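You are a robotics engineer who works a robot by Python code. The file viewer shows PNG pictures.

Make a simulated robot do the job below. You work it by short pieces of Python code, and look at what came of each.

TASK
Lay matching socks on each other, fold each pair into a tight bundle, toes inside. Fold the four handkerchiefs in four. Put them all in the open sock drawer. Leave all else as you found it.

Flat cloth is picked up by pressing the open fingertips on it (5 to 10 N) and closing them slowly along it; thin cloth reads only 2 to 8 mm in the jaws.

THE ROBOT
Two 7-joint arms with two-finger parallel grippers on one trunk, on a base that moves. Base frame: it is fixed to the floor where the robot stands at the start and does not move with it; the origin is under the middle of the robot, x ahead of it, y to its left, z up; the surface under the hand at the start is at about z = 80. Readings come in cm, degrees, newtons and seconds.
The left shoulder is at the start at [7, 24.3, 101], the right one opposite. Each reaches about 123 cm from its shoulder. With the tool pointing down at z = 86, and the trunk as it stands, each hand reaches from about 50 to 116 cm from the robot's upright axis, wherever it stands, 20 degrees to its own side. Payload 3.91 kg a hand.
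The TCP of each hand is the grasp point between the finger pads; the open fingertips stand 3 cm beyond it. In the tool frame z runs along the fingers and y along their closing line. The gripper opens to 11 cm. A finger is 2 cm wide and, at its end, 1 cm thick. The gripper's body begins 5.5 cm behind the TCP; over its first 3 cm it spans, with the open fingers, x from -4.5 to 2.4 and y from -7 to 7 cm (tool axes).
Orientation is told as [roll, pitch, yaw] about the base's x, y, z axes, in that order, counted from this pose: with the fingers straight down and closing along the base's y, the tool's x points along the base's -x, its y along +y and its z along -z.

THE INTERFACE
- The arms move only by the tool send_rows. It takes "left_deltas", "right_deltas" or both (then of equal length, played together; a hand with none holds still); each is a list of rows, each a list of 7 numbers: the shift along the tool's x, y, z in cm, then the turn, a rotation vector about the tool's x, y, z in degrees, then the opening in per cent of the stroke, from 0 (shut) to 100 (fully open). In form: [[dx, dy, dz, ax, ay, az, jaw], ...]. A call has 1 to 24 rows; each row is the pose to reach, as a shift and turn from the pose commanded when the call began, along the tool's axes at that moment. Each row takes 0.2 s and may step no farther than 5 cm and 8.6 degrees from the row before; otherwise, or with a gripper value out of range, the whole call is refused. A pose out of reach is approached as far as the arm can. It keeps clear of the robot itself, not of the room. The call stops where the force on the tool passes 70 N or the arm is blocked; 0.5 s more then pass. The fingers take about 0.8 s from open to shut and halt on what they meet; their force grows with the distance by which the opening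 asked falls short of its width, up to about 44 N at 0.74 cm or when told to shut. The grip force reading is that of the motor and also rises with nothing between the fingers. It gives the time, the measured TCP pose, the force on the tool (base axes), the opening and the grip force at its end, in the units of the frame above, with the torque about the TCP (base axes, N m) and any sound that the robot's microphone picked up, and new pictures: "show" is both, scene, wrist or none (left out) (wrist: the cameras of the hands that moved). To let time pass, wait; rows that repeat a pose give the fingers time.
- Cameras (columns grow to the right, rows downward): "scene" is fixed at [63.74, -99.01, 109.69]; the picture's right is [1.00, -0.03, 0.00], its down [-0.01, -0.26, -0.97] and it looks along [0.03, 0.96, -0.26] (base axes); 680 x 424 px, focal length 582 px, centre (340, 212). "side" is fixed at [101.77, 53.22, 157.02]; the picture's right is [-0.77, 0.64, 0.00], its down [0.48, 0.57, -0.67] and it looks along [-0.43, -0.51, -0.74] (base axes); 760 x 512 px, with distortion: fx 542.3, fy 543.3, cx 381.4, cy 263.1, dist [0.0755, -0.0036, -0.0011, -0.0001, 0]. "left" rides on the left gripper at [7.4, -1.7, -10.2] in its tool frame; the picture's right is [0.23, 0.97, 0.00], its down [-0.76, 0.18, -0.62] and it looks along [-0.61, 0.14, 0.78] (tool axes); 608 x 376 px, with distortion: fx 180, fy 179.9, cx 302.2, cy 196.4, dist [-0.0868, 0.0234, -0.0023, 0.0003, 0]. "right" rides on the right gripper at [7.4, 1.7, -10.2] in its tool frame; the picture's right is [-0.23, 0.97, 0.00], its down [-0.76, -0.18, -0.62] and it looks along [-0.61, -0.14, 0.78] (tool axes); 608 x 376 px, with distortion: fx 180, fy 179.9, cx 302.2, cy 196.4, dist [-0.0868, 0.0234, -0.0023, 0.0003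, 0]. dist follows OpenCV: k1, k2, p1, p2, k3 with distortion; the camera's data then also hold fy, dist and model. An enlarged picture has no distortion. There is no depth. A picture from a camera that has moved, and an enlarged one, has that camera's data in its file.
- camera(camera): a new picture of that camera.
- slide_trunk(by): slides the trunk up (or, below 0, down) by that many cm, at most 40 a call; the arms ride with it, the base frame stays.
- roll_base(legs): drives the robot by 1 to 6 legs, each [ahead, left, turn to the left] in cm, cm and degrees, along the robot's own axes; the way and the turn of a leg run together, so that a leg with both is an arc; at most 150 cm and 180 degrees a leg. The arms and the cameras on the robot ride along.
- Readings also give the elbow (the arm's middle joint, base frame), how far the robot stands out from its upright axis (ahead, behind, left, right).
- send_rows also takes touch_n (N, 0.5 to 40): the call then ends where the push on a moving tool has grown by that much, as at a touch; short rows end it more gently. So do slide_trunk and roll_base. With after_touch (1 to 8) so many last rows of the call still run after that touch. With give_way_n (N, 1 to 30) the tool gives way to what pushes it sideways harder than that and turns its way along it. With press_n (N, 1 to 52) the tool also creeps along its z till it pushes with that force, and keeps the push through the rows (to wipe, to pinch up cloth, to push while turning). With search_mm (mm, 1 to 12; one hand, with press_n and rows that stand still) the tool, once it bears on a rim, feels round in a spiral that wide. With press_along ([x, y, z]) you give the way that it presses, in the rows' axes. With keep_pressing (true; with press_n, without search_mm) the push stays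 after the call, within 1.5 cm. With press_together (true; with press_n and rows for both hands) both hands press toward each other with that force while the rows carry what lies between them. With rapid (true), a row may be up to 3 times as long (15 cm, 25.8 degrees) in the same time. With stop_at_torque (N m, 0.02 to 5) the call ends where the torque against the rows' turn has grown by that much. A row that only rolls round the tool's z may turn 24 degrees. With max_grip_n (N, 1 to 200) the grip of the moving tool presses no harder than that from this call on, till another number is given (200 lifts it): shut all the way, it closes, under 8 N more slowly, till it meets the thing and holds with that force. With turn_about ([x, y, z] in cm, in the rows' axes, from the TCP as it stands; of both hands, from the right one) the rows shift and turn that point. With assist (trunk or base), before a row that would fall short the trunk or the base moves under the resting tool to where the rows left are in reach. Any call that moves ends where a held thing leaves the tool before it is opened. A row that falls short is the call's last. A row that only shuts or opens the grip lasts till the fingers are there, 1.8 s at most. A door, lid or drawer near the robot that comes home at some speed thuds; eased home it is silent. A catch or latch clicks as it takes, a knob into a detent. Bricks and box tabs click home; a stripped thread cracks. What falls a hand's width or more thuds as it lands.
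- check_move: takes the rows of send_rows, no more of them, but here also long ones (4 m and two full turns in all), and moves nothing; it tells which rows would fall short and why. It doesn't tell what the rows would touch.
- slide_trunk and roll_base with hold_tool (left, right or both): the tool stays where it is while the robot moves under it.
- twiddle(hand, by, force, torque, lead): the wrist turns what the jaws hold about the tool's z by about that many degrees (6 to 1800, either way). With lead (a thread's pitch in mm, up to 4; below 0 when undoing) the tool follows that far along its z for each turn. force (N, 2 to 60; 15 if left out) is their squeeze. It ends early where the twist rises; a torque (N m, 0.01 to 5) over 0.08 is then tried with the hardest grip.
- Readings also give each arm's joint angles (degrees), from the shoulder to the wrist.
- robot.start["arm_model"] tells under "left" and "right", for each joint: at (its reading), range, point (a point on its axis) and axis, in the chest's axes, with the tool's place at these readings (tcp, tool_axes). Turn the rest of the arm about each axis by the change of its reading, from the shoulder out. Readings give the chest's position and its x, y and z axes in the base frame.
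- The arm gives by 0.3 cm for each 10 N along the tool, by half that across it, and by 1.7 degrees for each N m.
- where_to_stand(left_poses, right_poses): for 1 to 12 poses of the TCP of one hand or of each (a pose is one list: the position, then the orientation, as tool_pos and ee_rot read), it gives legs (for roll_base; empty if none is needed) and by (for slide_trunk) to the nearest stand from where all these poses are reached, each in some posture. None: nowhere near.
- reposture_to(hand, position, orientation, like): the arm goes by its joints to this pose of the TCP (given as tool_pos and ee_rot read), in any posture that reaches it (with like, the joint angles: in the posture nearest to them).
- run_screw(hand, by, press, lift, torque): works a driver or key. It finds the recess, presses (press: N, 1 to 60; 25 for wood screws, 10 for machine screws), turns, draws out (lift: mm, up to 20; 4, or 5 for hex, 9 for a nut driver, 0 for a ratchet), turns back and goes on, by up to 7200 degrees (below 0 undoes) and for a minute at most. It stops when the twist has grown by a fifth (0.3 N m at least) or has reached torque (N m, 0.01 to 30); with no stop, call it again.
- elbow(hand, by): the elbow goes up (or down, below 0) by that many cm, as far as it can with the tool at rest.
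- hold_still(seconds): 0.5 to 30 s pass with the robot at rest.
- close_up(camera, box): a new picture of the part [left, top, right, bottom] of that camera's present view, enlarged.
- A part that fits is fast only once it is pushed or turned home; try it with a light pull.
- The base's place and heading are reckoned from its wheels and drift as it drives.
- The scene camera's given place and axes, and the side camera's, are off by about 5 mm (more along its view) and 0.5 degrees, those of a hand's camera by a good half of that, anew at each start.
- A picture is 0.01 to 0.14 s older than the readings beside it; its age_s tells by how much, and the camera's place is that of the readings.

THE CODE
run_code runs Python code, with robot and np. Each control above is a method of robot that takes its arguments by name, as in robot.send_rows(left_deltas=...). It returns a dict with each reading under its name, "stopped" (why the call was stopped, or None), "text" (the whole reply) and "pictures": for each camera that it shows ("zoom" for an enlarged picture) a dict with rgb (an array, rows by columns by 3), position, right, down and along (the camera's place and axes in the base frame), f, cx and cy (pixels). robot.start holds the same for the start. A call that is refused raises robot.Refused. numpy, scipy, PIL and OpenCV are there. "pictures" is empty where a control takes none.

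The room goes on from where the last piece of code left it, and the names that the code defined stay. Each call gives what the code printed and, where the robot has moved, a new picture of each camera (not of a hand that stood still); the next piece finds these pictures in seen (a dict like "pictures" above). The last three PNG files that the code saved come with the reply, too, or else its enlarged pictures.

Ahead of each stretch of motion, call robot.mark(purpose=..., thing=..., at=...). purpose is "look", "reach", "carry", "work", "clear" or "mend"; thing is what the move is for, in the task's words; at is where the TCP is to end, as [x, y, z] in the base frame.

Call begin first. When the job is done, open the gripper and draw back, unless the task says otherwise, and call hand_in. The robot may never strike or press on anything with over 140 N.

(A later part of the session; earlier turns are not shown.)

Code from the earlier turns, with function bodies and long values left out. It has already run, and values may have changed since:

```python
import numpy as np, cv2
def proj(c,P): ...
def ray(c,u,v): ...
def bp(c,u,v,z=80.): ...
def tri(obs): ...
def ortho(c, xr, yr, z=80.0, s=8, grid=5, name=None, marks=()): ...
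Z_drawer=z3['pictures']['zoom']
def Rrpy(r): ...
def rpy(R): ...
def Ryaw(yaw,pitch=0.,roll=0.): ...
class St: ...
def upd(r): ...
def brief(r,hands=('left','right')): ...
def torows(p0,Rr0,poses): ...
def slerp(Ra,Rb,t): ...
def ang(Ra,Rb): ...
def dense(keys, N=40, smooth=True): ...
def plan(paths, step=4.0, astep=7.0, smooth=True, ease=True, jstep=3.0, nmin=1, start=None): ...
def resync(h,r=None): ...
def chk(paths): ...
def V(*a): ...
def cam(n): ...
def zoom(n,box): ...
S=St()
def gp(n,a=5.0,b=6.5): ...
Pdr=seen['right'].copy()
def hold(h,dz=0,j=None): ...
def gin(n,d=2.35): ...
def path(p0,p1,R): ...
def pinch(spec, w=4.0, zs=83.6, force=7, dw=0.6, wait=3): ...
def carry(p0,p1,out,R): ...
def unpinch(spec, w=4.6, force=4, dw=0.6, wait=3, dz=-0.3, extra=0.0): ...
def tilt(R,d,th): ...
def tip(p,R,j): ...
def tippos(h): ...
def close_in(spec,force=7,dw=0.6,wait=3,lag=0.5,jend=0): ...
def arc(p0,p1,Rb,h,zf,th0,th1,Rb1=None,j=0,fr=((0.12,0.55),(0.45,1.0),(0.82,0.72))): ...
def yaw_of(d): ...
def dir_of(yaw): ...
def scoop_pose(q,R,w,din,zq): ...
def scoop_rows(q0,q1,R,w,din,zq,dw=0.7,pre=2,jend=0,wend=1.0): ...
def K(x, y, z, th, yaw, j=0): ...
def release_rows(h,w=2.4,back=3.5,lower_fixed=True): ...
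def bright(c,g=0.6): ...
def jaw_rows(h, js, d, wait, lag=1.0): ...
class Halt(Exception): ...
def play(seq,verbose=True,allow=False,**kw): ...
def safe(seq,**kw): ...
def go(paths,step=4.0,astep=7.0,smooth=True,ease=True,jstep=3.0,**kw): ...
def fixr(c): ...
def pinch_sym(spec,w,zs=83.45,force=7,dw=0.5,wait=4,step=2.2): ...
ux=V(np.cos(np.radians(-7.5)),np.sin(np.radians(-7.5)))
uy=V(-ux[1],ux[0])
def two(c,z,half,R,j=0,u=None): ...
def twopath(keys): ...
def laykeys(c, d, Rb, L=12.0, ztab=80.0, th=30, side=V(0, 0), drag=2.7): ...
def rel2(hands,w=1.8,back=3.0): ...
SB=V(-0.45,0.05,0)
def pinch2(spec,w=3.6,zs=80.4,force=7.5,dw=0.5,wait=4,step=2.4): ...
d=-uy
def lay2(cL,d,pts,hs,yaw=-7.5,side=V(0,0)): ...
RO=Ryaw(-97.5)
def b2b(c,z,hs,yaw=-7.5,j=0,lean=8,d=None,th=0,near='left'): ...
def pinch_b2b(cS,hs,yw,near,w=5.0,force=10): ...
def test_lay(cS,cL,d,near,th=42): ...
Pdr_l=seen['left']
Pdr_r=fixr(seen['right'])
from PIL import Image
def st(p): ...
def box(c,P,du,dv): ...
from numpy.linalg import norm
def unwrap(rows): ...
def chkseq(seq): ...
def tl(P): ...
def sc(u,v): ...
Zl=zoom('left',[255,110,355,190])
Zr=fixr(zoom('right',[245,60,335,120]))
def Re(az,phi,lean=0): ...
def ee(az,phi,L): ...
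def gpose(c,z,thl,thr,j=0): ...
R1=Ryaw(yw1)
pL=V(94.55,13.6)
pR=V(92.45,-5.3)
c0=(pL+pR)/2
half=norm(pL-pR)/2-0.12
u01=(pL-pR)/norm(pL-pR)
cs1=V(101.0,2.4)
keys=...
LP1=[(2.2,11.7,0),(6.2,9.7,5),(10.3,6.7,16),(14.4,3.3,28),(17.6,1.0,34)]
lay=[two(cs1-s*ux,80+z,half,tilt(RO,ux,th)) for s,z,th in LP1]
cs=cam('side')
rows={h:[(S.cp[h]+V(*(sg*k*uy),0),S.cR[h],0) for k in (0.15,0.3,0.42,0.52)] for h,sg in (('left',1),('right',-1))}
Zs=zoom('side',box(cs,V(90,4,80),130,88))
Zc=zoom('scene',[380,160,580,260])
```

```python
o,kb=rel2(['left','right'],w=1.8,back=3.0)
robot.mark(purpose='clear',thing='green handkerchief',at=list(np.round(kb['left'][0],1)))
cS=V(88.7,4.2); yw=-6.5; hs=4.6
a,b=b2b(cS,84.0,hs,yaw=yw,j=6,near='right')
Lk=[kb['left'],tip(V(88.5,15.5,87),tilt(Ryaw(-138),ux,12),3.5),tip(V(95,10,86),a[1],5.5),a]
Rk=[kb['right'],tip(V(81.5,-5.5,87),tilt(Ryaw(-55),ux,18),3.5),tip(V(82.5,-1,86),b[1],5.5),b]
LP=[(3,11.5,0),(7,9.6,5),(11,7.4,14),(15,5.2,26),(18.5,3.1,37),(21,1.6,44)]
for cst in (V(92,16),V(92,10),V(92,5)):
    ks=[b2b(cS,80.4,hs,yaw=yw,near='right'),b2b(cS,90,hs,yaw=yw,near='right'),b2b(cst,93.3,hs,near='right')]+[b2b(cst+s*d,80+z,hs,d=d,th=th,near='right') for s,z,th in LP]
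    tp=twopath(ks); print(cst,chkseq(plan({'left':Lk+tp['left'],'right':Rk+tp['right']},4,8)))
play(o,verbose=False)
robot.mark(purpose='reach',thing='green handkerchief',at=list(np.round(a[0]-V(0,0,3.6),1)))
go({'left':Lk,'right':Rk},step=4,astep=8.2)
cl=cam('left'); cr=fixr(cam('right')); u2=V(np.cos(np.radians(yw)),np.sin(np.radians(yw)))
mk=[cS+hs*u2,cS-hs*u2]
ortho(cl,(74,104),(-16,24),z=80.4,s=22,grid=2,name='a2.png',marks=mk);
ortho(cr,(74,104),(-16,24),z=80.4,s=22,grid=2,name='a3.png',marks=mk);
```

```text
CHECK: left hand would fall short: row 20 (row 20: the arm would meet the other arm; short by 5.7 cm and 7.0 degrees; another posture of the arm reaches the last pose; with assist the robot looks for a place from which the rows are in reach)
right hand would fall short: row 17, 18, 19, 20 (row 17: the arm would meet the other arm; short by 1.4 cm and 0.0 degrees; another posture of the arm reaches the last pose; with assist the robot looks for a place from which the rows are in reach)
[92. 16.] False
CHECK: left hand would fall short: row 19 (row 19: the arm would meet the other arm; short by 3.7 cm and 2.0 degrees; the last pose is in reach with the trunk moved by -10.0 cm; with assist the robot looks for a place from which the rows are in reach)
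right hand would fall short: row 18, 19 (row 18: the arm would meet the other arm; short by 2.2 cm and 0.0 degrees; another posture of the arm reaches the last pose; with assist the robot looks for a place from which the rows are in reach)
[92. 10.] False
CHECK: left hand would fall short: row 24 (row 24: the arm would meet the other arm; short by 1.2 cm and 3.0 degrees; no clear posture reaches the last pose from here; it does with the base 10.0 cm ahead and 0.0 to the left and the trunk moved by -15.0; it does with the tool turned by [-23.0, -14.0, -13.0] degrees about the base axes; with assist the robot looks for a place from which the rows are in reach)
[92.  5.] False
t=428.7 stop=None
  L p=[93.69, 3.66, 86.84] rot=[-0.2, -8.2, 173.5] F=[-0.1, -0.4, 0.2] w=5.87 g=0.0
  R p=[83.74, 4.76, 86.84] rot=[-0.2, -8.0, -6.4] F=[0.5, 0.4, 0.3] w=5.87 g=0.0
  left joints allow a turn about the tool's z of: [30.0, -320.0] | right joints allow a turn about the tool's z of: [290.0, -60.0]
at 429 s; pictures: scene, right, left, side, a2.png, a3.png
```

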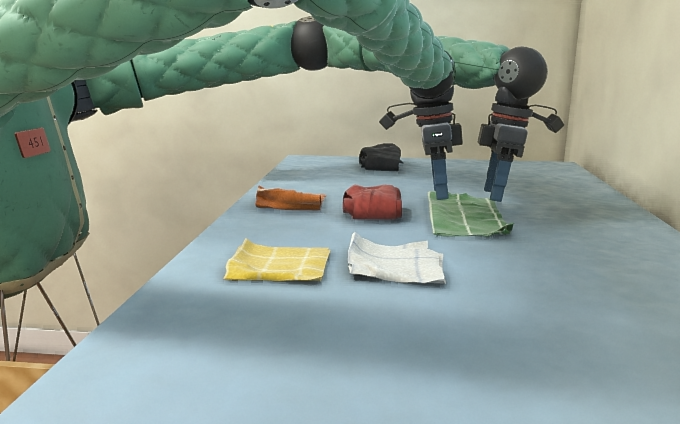

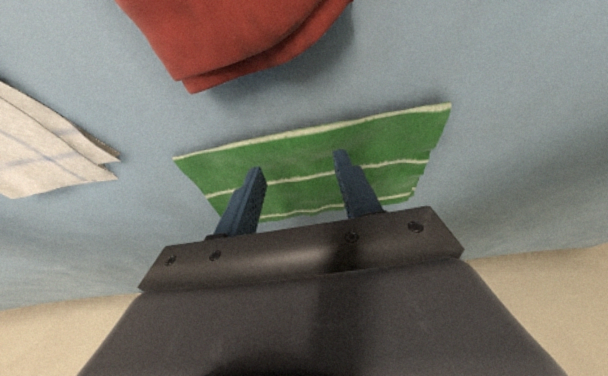

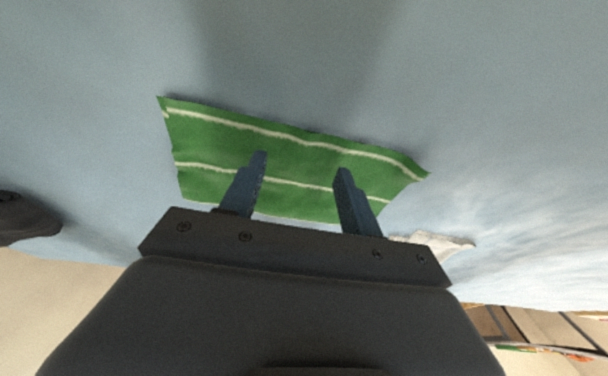

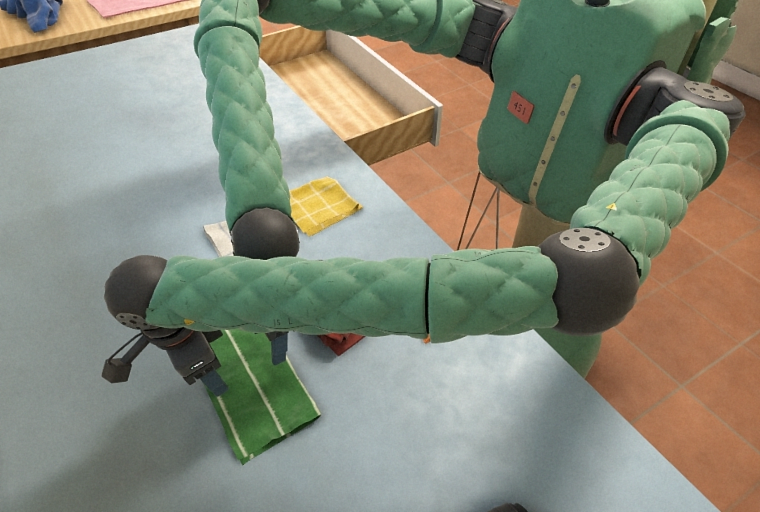

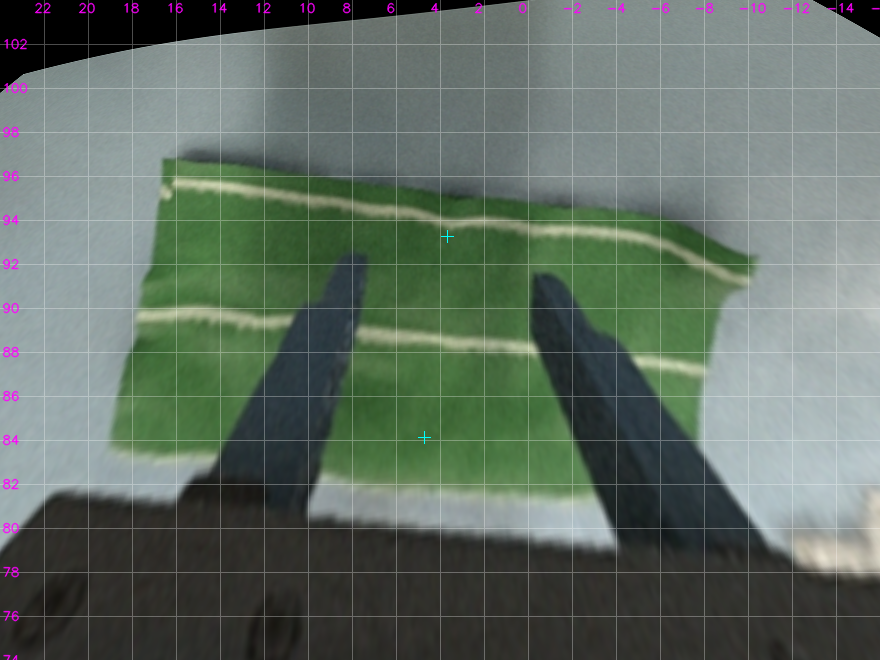

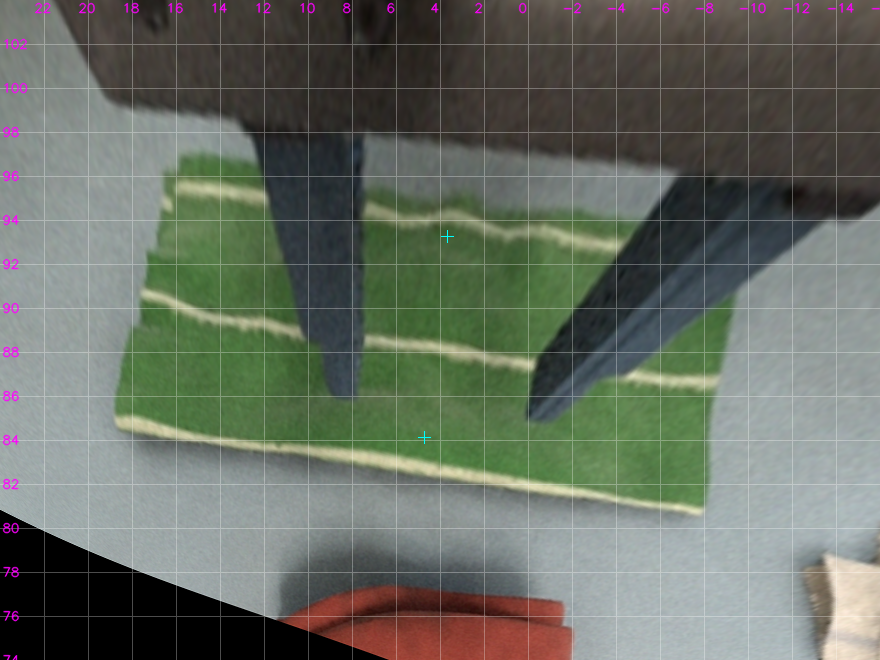

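```python
import io,contextlib
cS=V(88.65,4.35); yw=-7.5
def f2keys(cst,ywl,thm=44,hs=4.6,lean=8):
    dl=V(np.sin(np.radians(ywl)),-np.cos(np.radians(ywl)))
    up=[b2b(cS,83,hs,yaw=yw,near='right'),b2b(cS,89.5,hs,yaw=yw,near='right'),b2b(cst,93.3,hs,yaw=ywl,near='right',lean=lean)]
    la=[b2b(cst+s*dl,80+z,hs,yaw=ywl,d=dl,th=th*thm/44,near='right',lean=lean) for s,z,th in LP]
    return up,la
for ywl in (-7.5,0,8,15):
    for cst in (V(88.6,4.3),V(89,9),V(89,14)):
        up,la=f2keys(cst,ywl)
        b_=io.StringIO()
        with contextlib.redirect_stdout(b_): ok=chkseq(plan(twopath([b2b(cS,80.4,hs,yaw=yw,near='right')]+up+la),3,7))
        print(ywl,cst,ok,b_.getvalue()[:150].replace('\n',' '))
```

```text
-7.5 [88.6  4.3] True 
-7.5 [89.  9.] True 
-7.5 [89. 14.] True 
0 [88.6  4.3] False CHECK: left hand would fall short: row 16, 17 (row 16: joint 2, 6 at its end (1 is at the shoulder); short by 0.5 cm and 1.0 degrees; no clear posture
0 [89.  9.] True 
0 [89. 14.] True 
8 [88.6  4.3] False CHECK: left hand would fall short: row 16, 17, 18 (row 16: joint 2, 6 at its end (1 is at the shoulder); short by 1.2 cm and 3.0 degrees; no clear pos
8 [89.  9.] False CHECK: left hand would fall short: row 17, 18 (row 17: joint 2, 6 at its end (1 is at the shoulder); short by 1.9 cm and 4.0 degrees; no clear posture
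8 [89. 14.] False CHECK: left hand would fall short: row 19 (row 19: the arm would meet the other arm; short by 0.6 cm and 2.0 degrees; no clear posture reaches the las
15 [88.6  4.3] False CHECK: left hand would fall short: row 16, 17, 18, 19 (row 16: joint 6 at its end (1 is at the shoulder); short by 0.7 cm and 2.0 degrees; no clear po
15 [89.  9.] False CHECK: left hand would fall short: row 17, 18, 19 (row 17: joint 6 at its end (1 is at the shoulder); short by 1.9 cm and 4.0 degrees; no clear postur
15 [89. 14.] False CHECK: left hand would fall short: row 19, 20 (row 19: joint 6 at its end (1 is at the shoulder); short by 2.6 cm and 6.0 degrees; no clear posture re
at 429 s; pictures: scene, side
```

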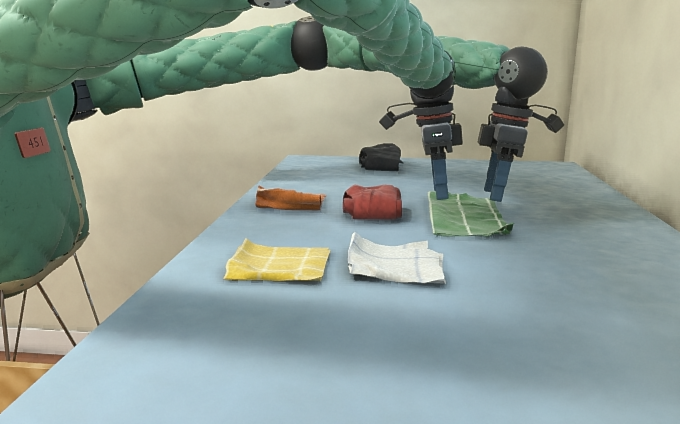

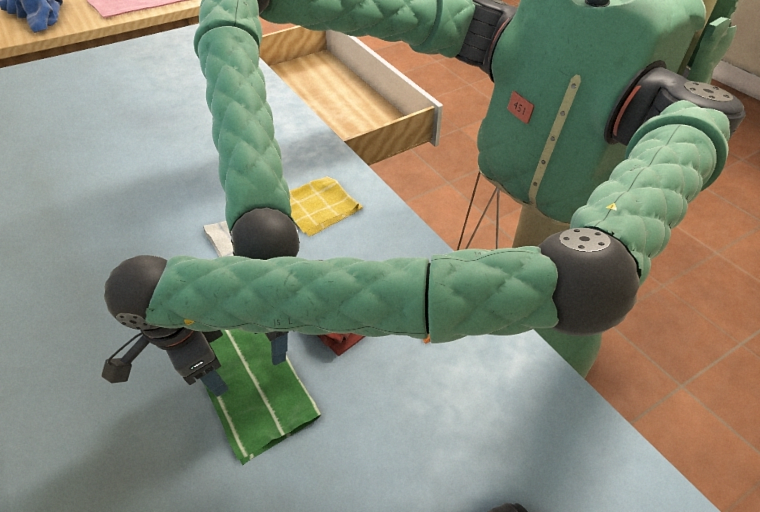

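```python
robot.mark(purpose='reach',thing='green handkerchief',at=[*np.round(cS,1),83.3])
r=pinch_b2b(cS,4.6,yw,'right',w=6.0,force=10)
print(S.w)
if min(S.w.values())>0.2:
    up,la=f2keys(V(89.3,14),-7.5)
    robot.mark(purpose='work',thing='green handkerchief',at=list(np.round(up[-1][0][0],1)))
    go(twopath(up),step=3)
Zc=zoom('scene',[400,100,560,230]); Image.fromarray(Zc['rgb']).resize((1020,636),Image.LANCZOS).save('a3.png')
Zl=zoom('left',[200,60,400,220]); Image.fromarray(Zl['rgb']).save('a1.png')
Zr=zoom('right',[200,60,400,220]); Image.fromarray(Zr['rgb']).save('a2.png')
```

```text
t=438.0 stop=None
  L p=[93.58, 3.71, 83.28] rot=[-0.1, -7.7, 172.7] F=[-0.9, -1.1, 10.1] w=0.33 g=8.4
  R p=[83.75, 5.0, 83.24] rot=[0.1, -8.2, -7.6] F=[0.9, 1.1, 10.7] w=0.42 g=9.8
  left joints allow a turn about the tool's z of: [30.0, -320.0] | right joints allow a turn about the tool's z of: [290.0, -60.0]
{'left': 0.33, 'right': 0.42}
CHECK: right hand would fall short: row 8 (row 8: the arm would meet the other arm; short by 0.9 cm and 0.0 degrees; the last pose is in reach with the trunk moved by -20.0 cm; with assist the robot looks for a place from which the rows are in reach)
Traceback (most recent call last):
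  File "code128", line 7, in <module>
    go(twopath(up),step=3)
    ~~^^^^^^^^^^^^^^^^^^^^
  File "code36", line 33, in go
    return safe(plan(paths,step,astep,smooth,ease,jstep),**kw)
  File "code36", line 30, in safe
    if not chkseq(seq): raise Halt('check')
                        ^^^^^^^^^^^^^^^^^^^
Halt: check
at 438 s; pictures: scene, right, left, side
```

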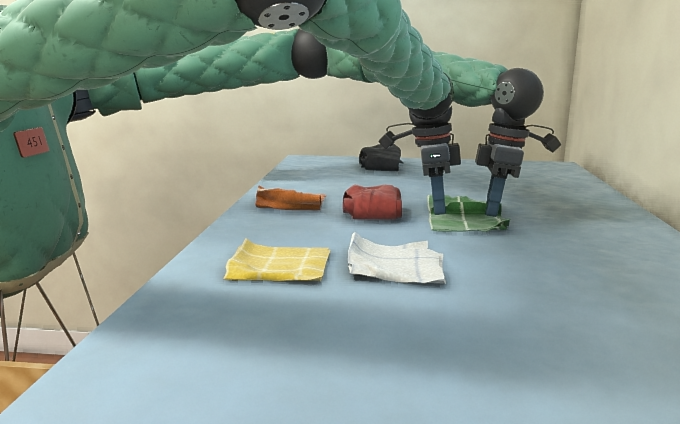

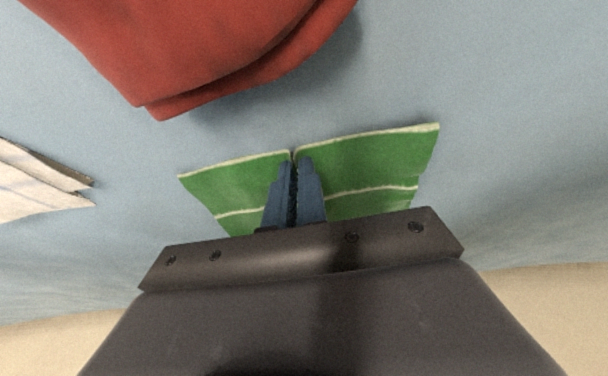

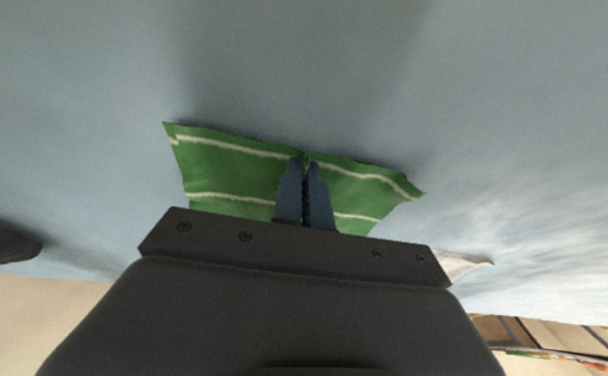

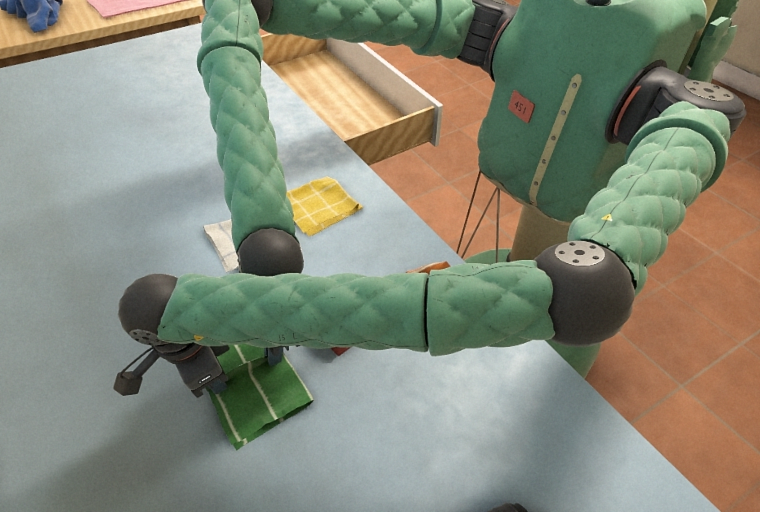

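```python
good=None
for cst in (V(91,9),V(90,9),V(91,7),V(90,7),V(89,8),V(90,5),V(88.7,4.4)):
    up,la=f2keys(cst,-7.5)
    b_=io.StringIO()
    with contextlib.redirect_stdout(b_): ok=chkseq(plan(twopath(up+la),3,7)) and chkseq(plan(twopath(up),3,7))
    print(cst,ok,b_.getvalue()[:150].replace('\n',' '))
    if ok and good is None: good=cst
if good is not None:
    cst=good; up,la=f2keys(cst,-7.5)
    robot.mark(purpose='work',thing='green handkerchief',at=list(np.round(up[-1][0][0],1)))
    go(twopath(up),step=3)
    Zc=zoom('scene',[400,100,560,230]); Image.fromarray(Zc['rgb']).resize((1020,636),Image.LANCZOS).save('a3.png')
    Zl=zoom('left',[200,60,400,220]); Image.fromarray(Zl['rgb']).save('a1.png')
    Zr=zoom('right',[200,60,400,220]); Image.fromarray(Zr['rgb']).save('a2.png')
```

```text
[91.  9.] False CHECK: right hand would fall short: row 6 (row 6: the arm would meet the other arm; short by 1.2 cm and 0.0 degrees; another posture of the arm reache
[90.  9.] True 
[91.  7.] True 
[90.  7.] True 
[89.  8.] True 
[90.  5.] True 
[88.7  4.4] True 
t=440.3 stop=None
  L p=[94.98, 8.37, 96.05] rot=[0.1, -8.2, 172.6] F=[-0.2, -0.5, 0.2] w=0.33 g=8.3
  R p=[85.13, 9.7, 96.02] rot=[-0.2, -7.8, -7.6] F=[0.4, -0.1, -0.1] w=0.42 g=9.5
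  left joints allow a turn about the tool's z of: [20.0, -60.0] | right joints allow a turn about the tool's z of: [80.0, -60.0]
at 442 s; pictures: scene, right, left, side, a3.png, a1.png, a2.png
```

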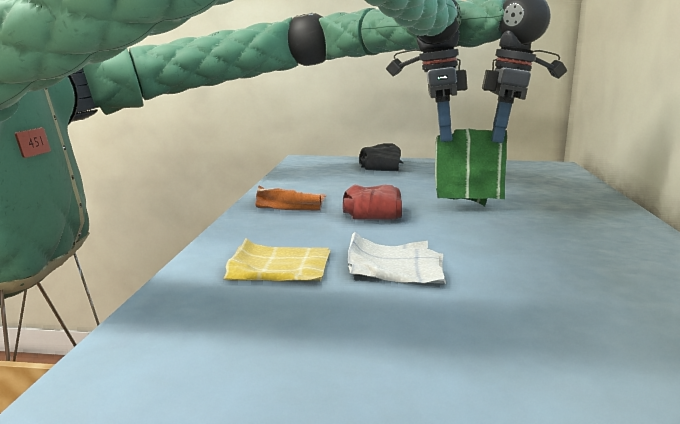

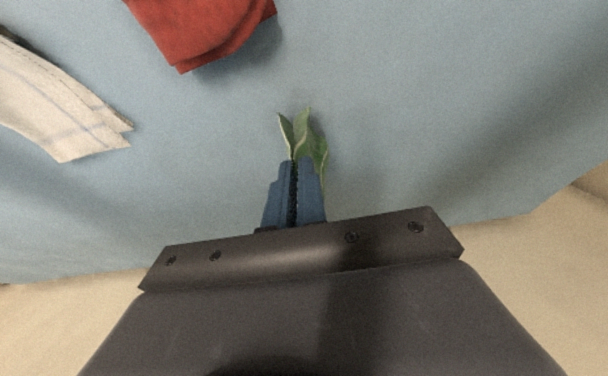

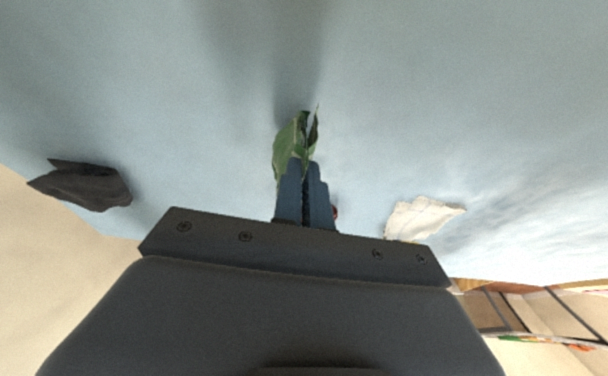

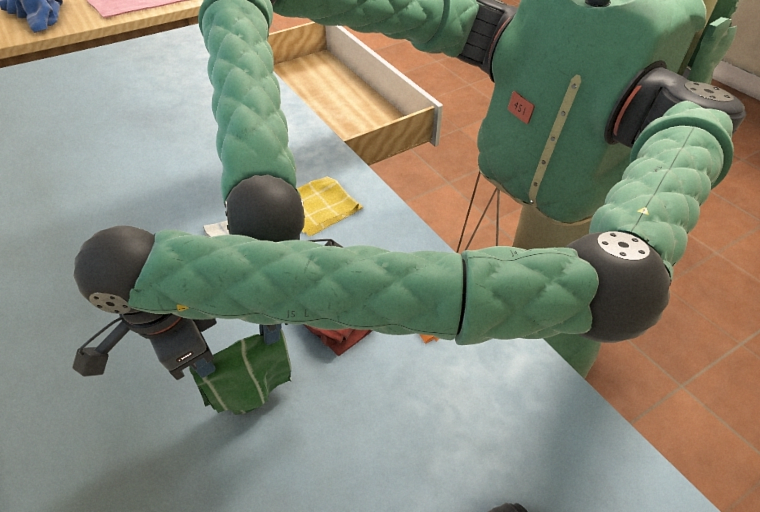

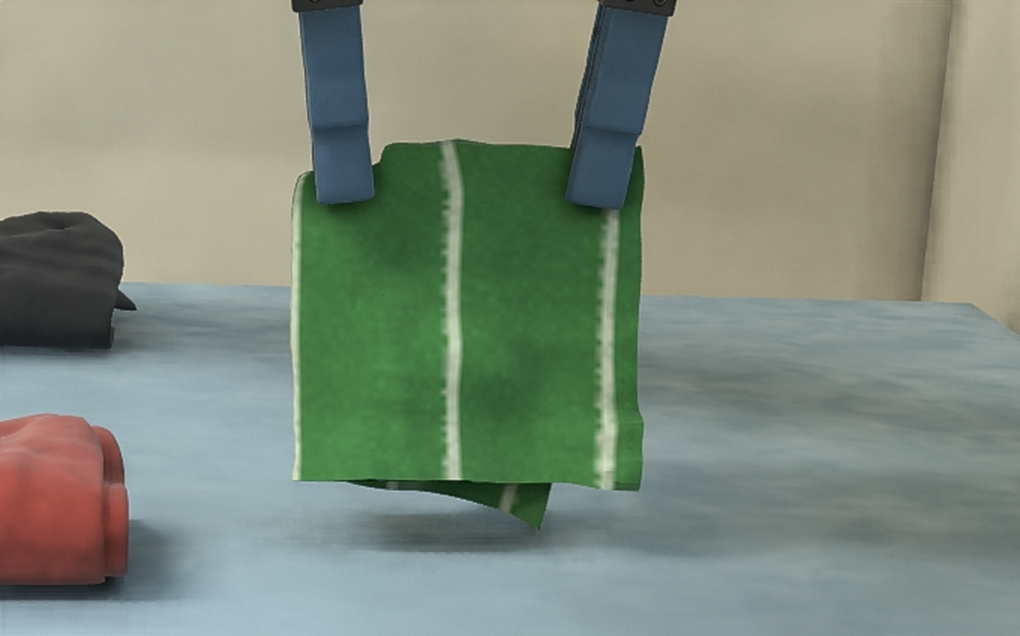

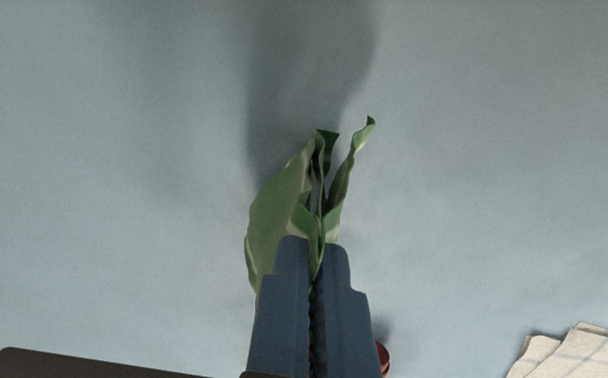

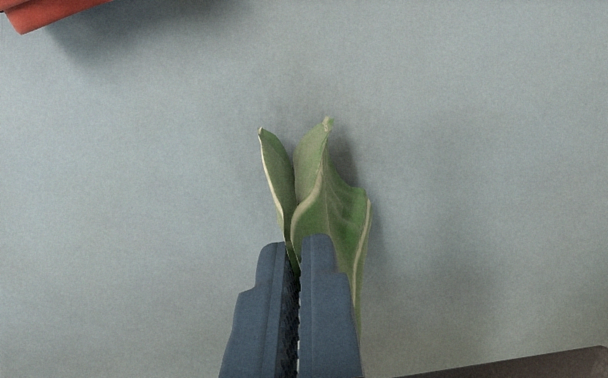

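```python
Zs=zoom('side',[180,325,310,425]); Image.fromarray(Zs['rgb']).resize((1140,766),Image.LANCZOS).save('a3.png')
Zl=zoom('left',[255,95,345,185]); Image.fromarray(Zl['rgb']).resize((1216,756),Image.LANCZOS).save('a1.png')
Zr=fixr(zoom('right',[255,95,345,185])); Image.fromarray(Zr['rgb']).resize((1216,756),Image.LANCZOS).save('a2.png')
```

```text
at 442 s; pictures: a3.png, a1.png, a2.png
```

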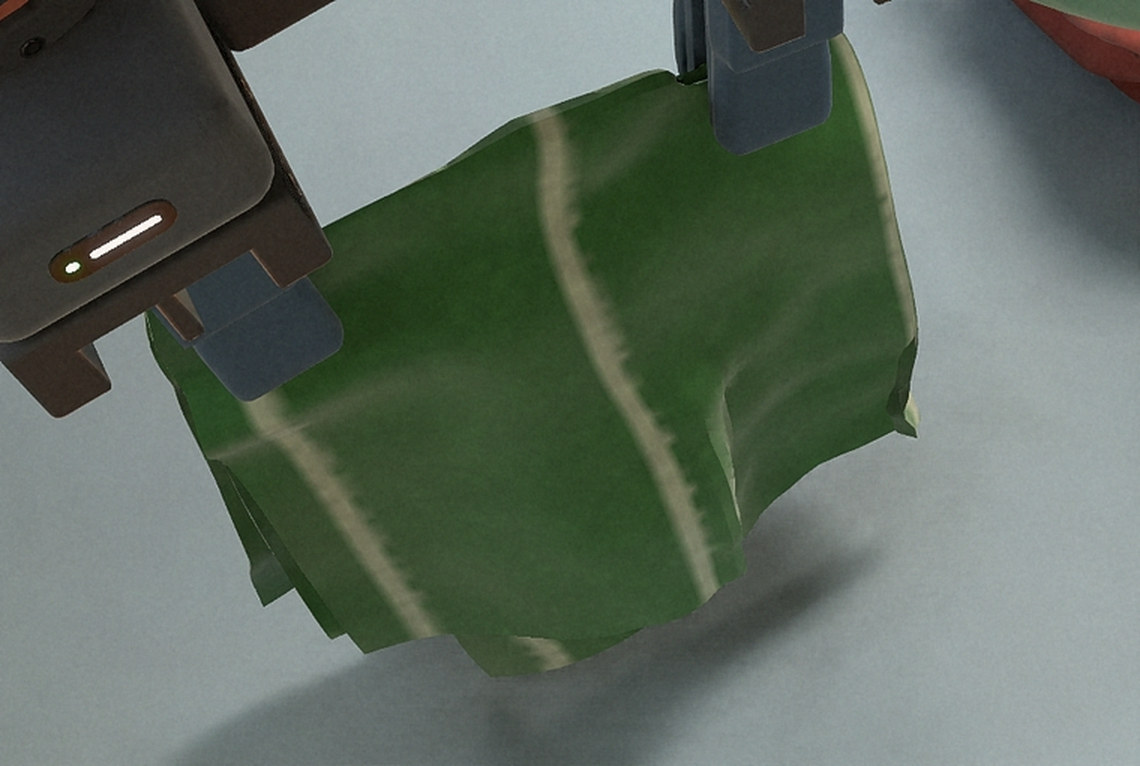

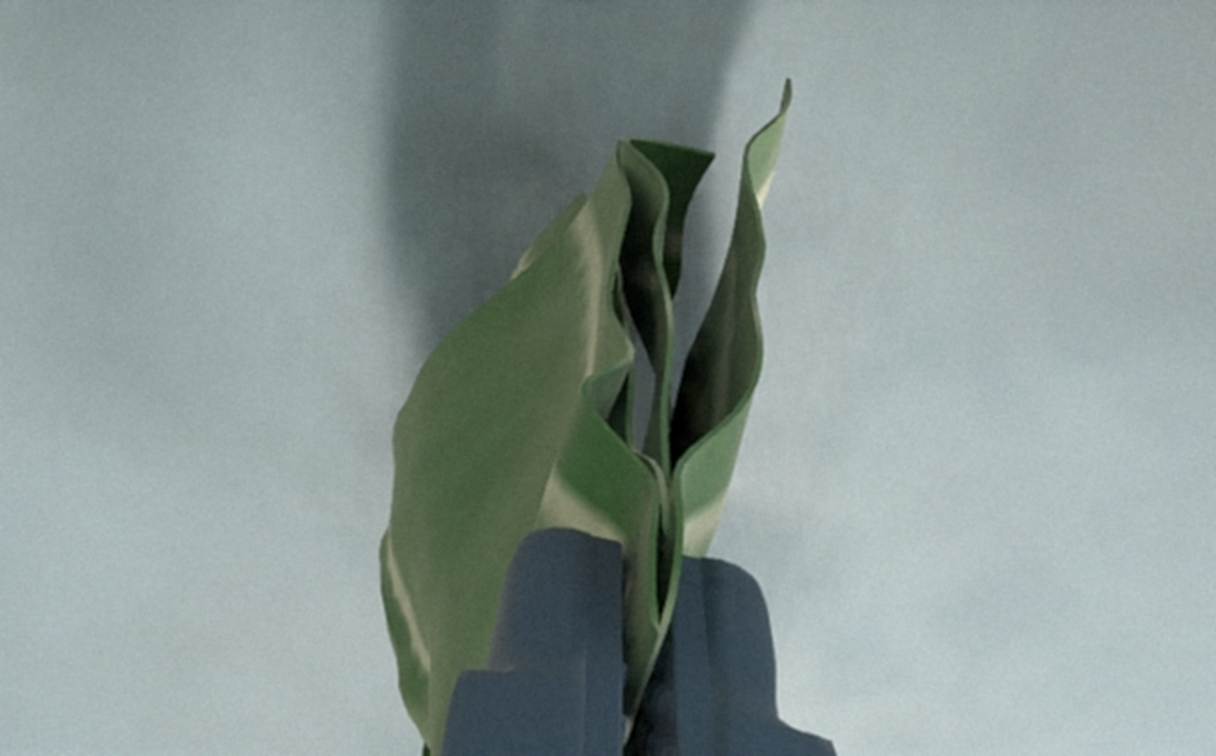

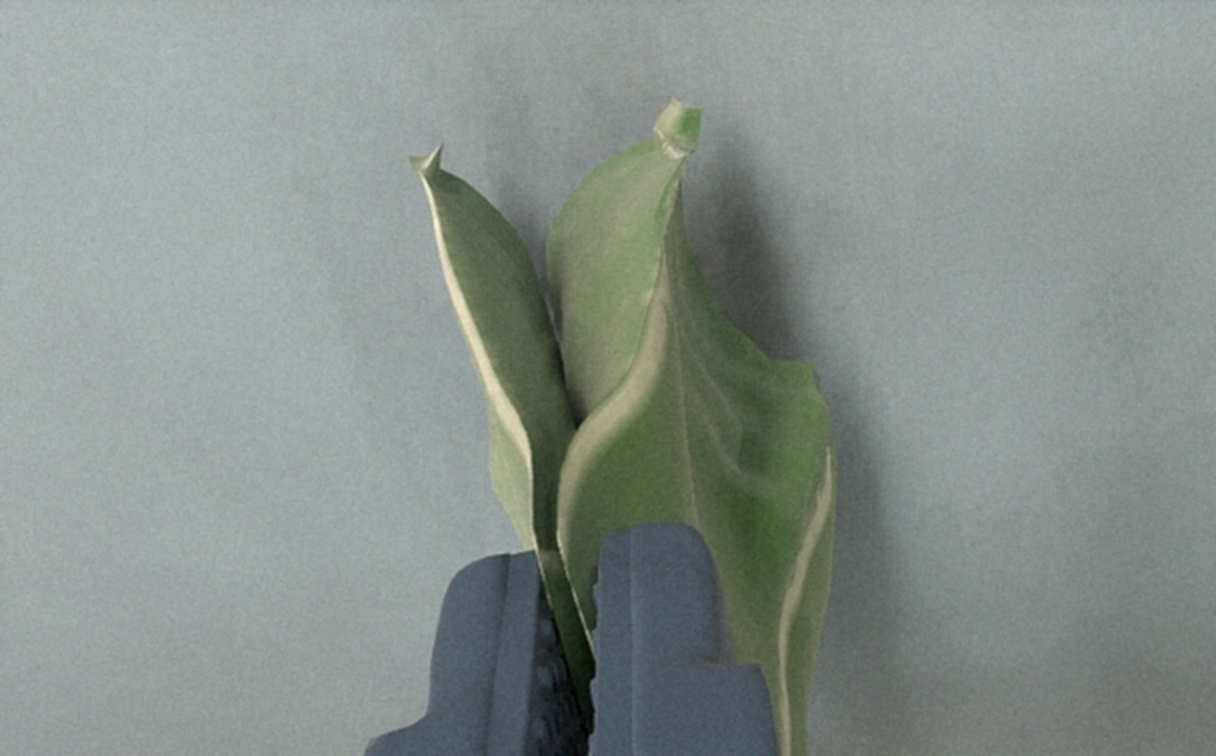

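```python
up,la=f2keys(cst,-7.5,hs=4.68)
robot.mark(purpose='work',thing='green handkerchief',at=list(np.round(la[-1][0][0],1)))
go(twopath(la),step=2.6)
cs=cam('side'); cs['position']=np.asarray(cs['position'])+SB; cl=cam('left'); cr=fixr(cam('right'))
Zs=zoom('side',box(cs,V(88,-5,80),80,54)); Image.fromarray(Zs['rgb']).save('a2.png')
Zl=zoom('left',[200,60,420,220]); Image.fromarray(Zl['rgb']).save('a1.png')
Zr=zoom('right',[200,60,420,220]); Image.fromarray(Zr['rgb']).save('a3.png')
```

```text
t=445.1 stop=None
  L p=[92.03, -14.59, 83.47] rot=[-44.3, -6.1, 178.1] F=[-1.3, 0.5, -0.1] w=0.31 g=8.0
  R p=[81.97, -13.3, 83.64] rot=[44.0, -5.6, -13.1] F=[2.3, 1.5, -0.1] w=0.42 g=9.2
  left joints allow a turn about the tool's z of: [30.0, -310.0] | right joints allow a turn about the tool's z of: [50.0, -50.0]
at 445 s; pictures: scene, right, left, side, a2.png, a1.png, a3.png
```

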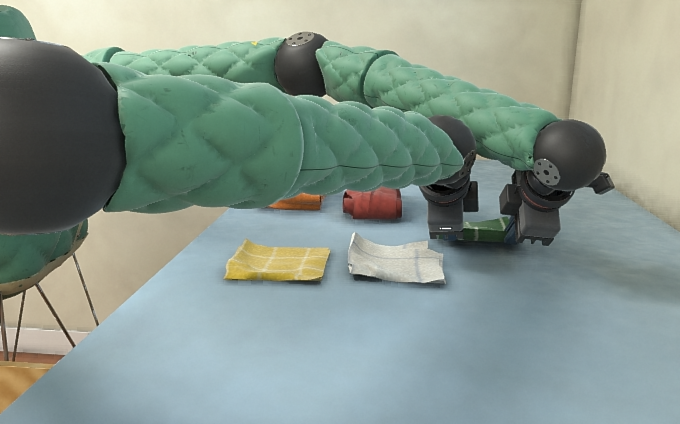

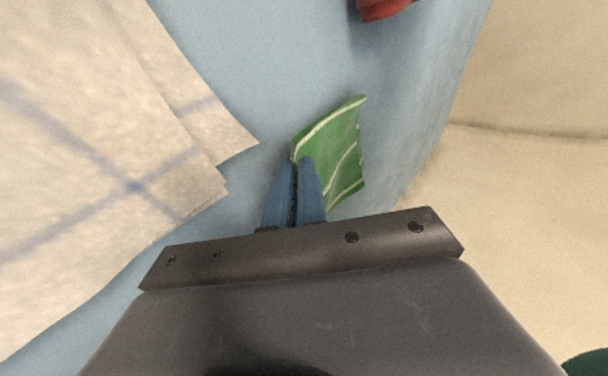

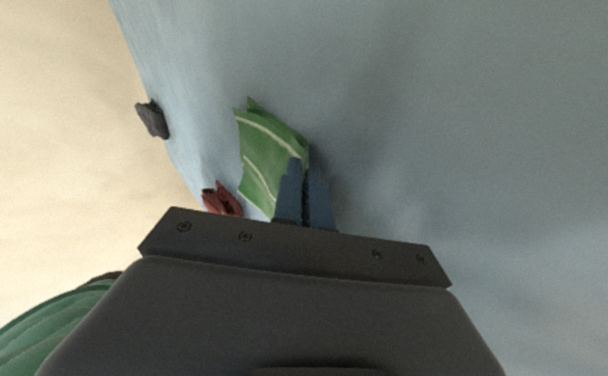

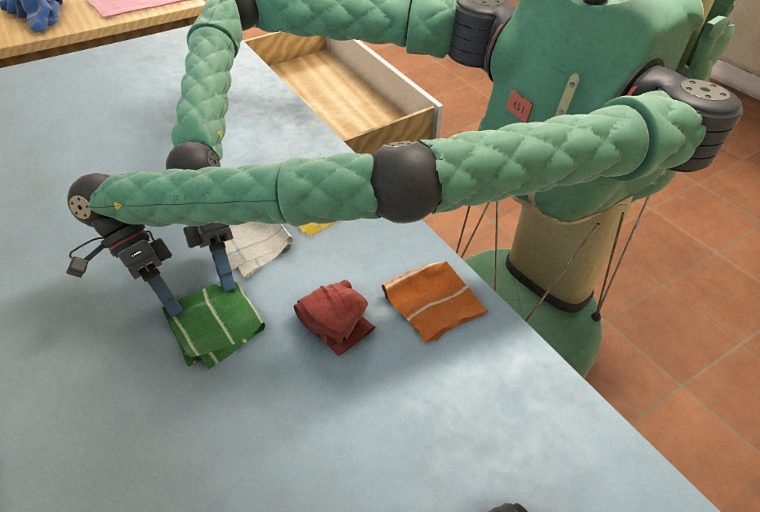

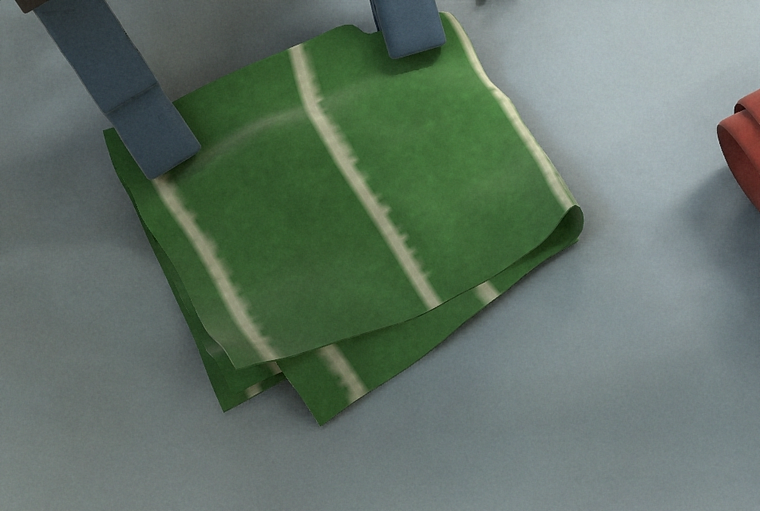

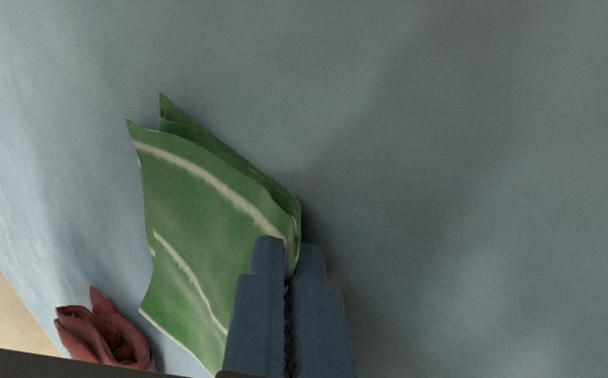

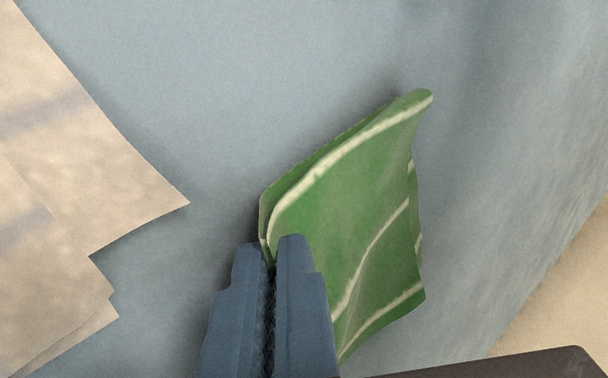

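```python
ortho(cs,(74,100),(-20,6),z=80.6,s=26,grid=2,name='a1.png');
def info(c): return (c['rgb'].shape,np.round(c['position'],1),np.round(c['along'],2),round(c['f']),'dist' in c)
for nm in ('Z_drawer','Pdr','Pdr_l','Pdr_r'):
    c=globals()[nm]
    print(nm, info(c) if 'rgb' in c else list(c.keys()))
Image.fromarray(Z_drawer['rgb']).resize((1140,766),Image.LANCZOS).save('a2.png')
ims=[globals()[n]['rgb'] for n in ('Pdr','Pdr_l','Pdr_r') if 'rgb' in globals()[n]]
W=max(i.shape[1] for i in ims); Image.fromarray(np.vstack([np.pad(i,((0,0),(0,W-i.shape[1]),(0,0))) for i in ims])).save('a3.png')
```

```text
Z_drawer ((511, 760, 3), array([101.8,  53.2, 157. ]), array([-0.43, -0.51, -0.74]), 1539, False)
Pdr ((376, 608, 3), array([ 45.9, -12. ,  95.8]), array([ 0.27, -0.56, -0.78]), 180, True)
Pdr_l ((376, 608, 3), array([ 54.2, -29.8, 101.6]), array([ 0.09, -0.62, -0.78]), 180, True)
Pdr_r ((376, 608, 3), array([ 56.3, -50.5, 101.7]), array([-0.2 , -0.59, -0.78]), 180, True)
at 445 s; pictures: a1.png, a2.png, a3.png
```

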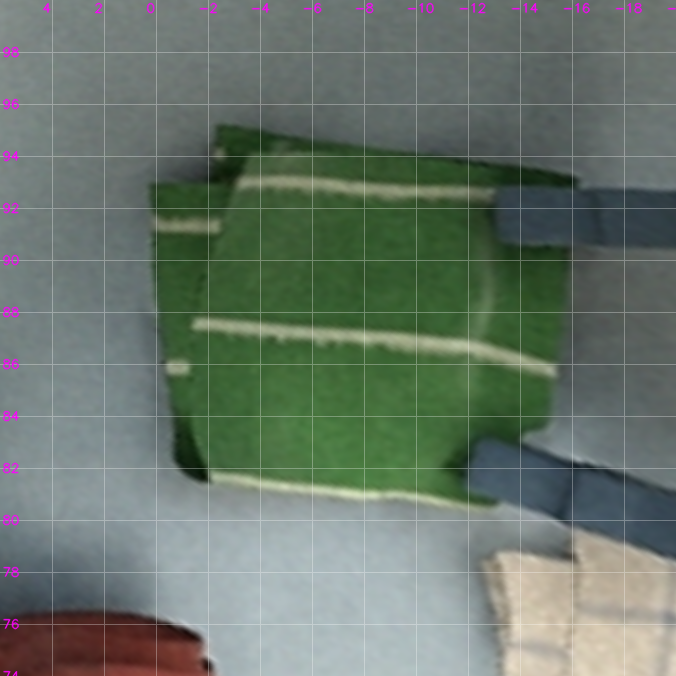

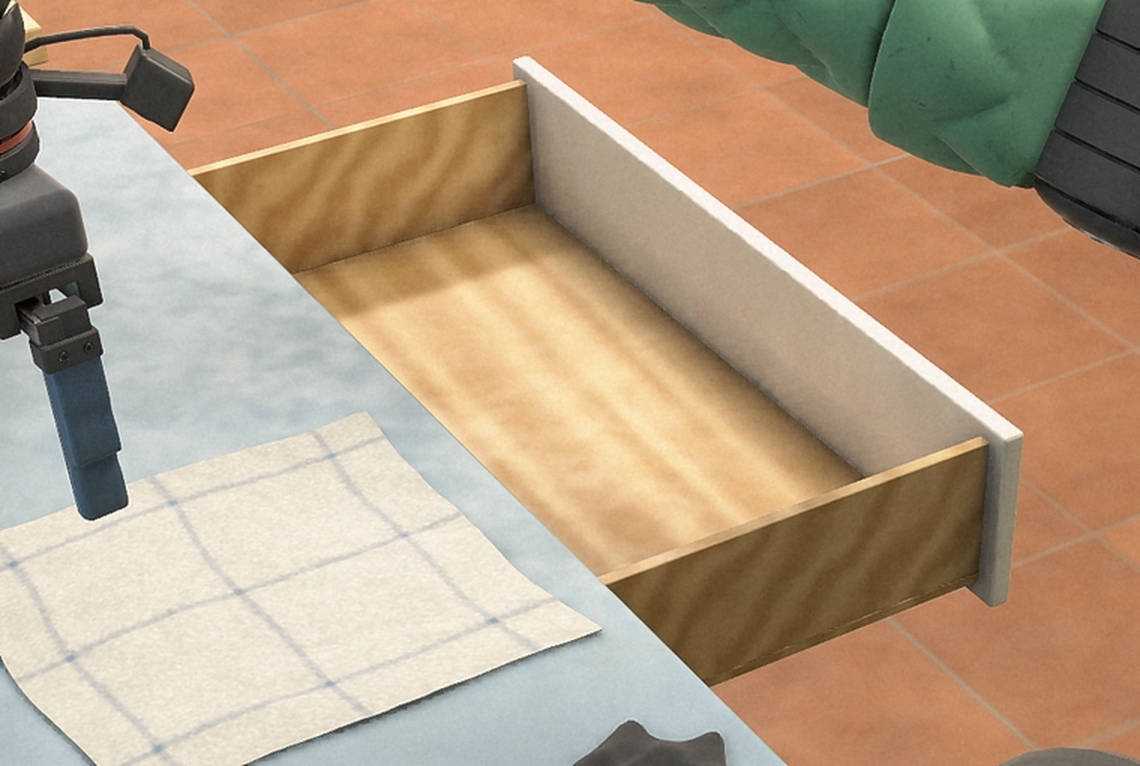

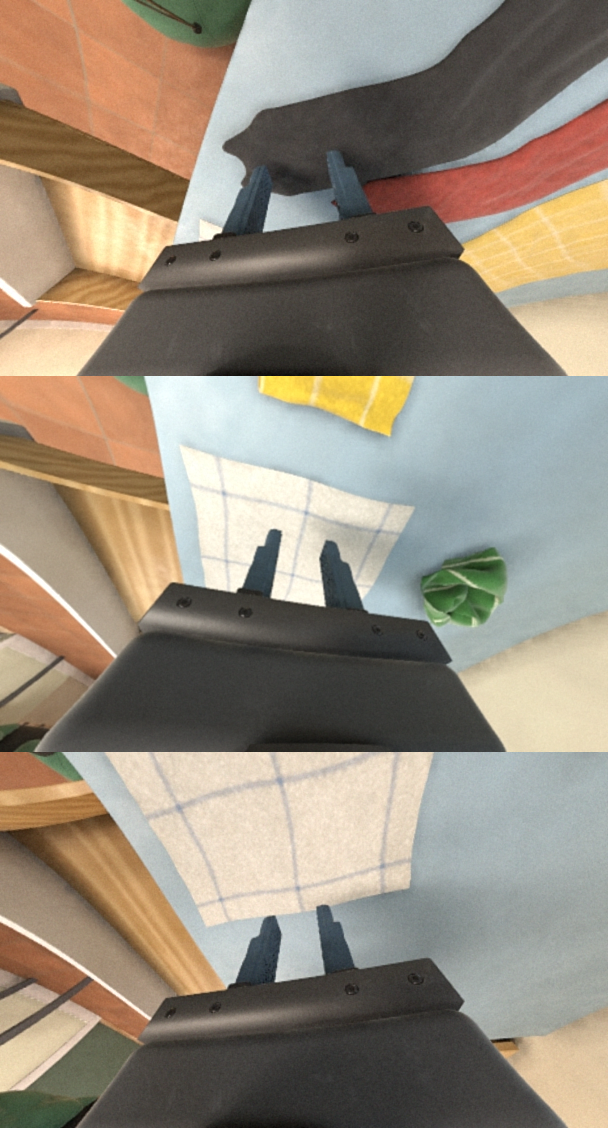

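```python
from scipy.optimize import least_squares
import cv2
ZD=dict(Z_drawer); ZD['position']=np.asarray(Z_drawer['position'])+SB
PD=fixr(Pdr); PL=Pdr_l; PR=fixr(Pdr_r)
def W3(yw,u,v,z):
    c,s=np.cos(np.radians(yw)),np.sin(np.radians(yw)); return V(u*c-v*s,u*s+v*c,z)
def rayd(c,u,v):
    r_=ray(c,u,v); r_=r_[1] if isinstance(r_,tuple) else r_; return np.asarray(r_)/norm(r_)
def res(p):
    yw,uf,vl,vr,zt,zf,zF,tw,tf,ov=p; P=lambda u,v,z:W3(yw,u,v,z); out=[]
    def pt(c,px,X,w=1):
        dv=X-np.asarray(c['position']); dv/=norm(dv); out.extend(w*np.degrees(np.cross(dv,rayd(c,*px))))
    def ln(c,px,X,Y,w=1):
        n=np.cross(X-np.asarray(c['position']),Y-np.asarray(c['position'])); n/=norm(n); out.append(w*np.degrees(n@rayd(c,*px)))
    k=lambda a,b:(a/1.5,b/1.5)
    pt(ZD,k(535,204),P(uf,vr,zf),3); pt(ZD,k(527,85),P(uf,vr,zt),3); pt(ZD,k(988,443),P(uf,vl+tw,zt),3); pt(ZD,k(980,436),P(uf,vl,zt),3)
    pt(ZD,k(1006,441),P(uf,vl+tw+ov,zF),3); pt(ZD,k(1023,434),P(uf-tf,vl+tw+ov,zF),3); pt(ZD,k(514,62),P(uf,vr-tw-ov,zF),3)
    ln(ZD,k(865,476),P(uf,vr,zf),P(uf,vl,zf),3); ln(ZD,k(292,273),P(uf,vr,zf),P(uf+20,vr,zf),3); ln(ZD,k(196,177),P(uf,vr,zt),P(uf+20,vr,zt),3); ln(ZD,k(607,586),P(uf,vl+tw,zt),P(uf+20,vl+tw,zt),3)
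    pt(PD,(75,267),P(uf,vr,zf)); pt(PD,(35,301),P(uf,vr,zt)); ln(PD,(43,178),P(uf,vr,zf),P(uf,vl,zf)); ln(PD,(135,280),P(uf,vr,zf),P(uf+20,vr,zf)); ln(PD,(135,310),P(uf,vr,zt),P(uf+20,vr,zt))
    ln(PD,(0,162),P(uf,vl,zt),P(uf+20,vl,zt)); ln(PD,(175,225),P(uf,vl,zt),P(uf+20,vl,zt))
    ln(PL,(55,485-376),P(uf,vr,zf),P(uf,vl,zf)); ln(PL,(138,620-376),P(uf,vr,zf),P(uf,vl,zf)); ln(PL,(0,541-376),P(uf,vr,zF),P(uf,vl,zF)); ln(PL,(113,657-376),P(uf,vr,zF),P(uf,vl,zF))
    ln(PL,(0,468-376),P(uf,vl,zt),P(uf+20,vl,zt)); ln(PL,(168,511-376),P(uf,vl,zt),P(uf+20,vl,zt))
    ln(PR,(20,831-752),P(uf,vr,zf),P(uf,vl,zf)); ln(PR,(188,993-752),P(uf,vr,zf),P(uf,vl,zf)); ln(PR,(0,917-752),P(uf,vr,zF),P(uf,vl,zF)); ln(PR,(150,1019-752),P(uf,vr,zF),P(uf,vl,zF))
    return np.array(out)
s_=least_squares(res,[-7.5,18,-38,-90,75,65,77,1.2,1.8,1.5],loss='soft_l1',f_scale=0.5)
print(dict(zip('yw uf vl vr zt zf zF tw tf ov'.split(),np.round(s_.x,2)))); print(np.round(s_.fun,1))
yw_,uf,vl,vr,zt,zf,zF,tw,tf,ov=s_.x
for px in [(120,102),(400,382),(780,763)]:
    q=bp(ZD,px[0]/1.5,px[1]/1.5,80.0); print('table edge u,v',q[:2]@ux,q[:2]@uy)
for u,v in [(uf,vl),(uf,vr),(42.5,vl),(42.5,vr)]: print(np.round(W3(yw_,u,v,zf),1))
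```

```text
{'yw': np.float64(-7.4), 'uf': np.float64(11.49), 'vl': np.float64(-36.84), 'vr': np.float64(-97.18), 'zt': np.float64(75.26), 'zf': np.float64(65.03), 'zF': np.float64(76.25), 'tw': np.float64(0.93), 'tf': np.float64(1.52), 'ov': np.float64(1.49)}
[-0.1  0.   0.1  0.1 -0.1  0.1 -0.1  0.   0.  -0.1  0.1  0.   0.1  0.1
 -0.1  0.  -0.  -0.   0.2 -0.1 -0.1 -0.4  0.4 -0.2 -0.1 -0.3  0.3 -0.4
 -0.3  0.2 -0.2 -0.4  0.2 -0.3 -0.1  0.3  0.3  1.   0.6  0.  -0.  -0.1
  0.8  1.7 -0.4 -0.5]
table edge u,v 43.229145689665 -100.89546030351424
table edge u,v 43.09813324234725 -55.30683119973147
table edge u,v 43.01626994162907 -11.689339813616582
[  6.6 -38.   65. ]
[ -1.1 -97.8  65. ]
[ 37.4 -42.   65. ]
[  29.6 -101.8   65. ]
at 445 s; pictures: none, as the robot has not moved
```

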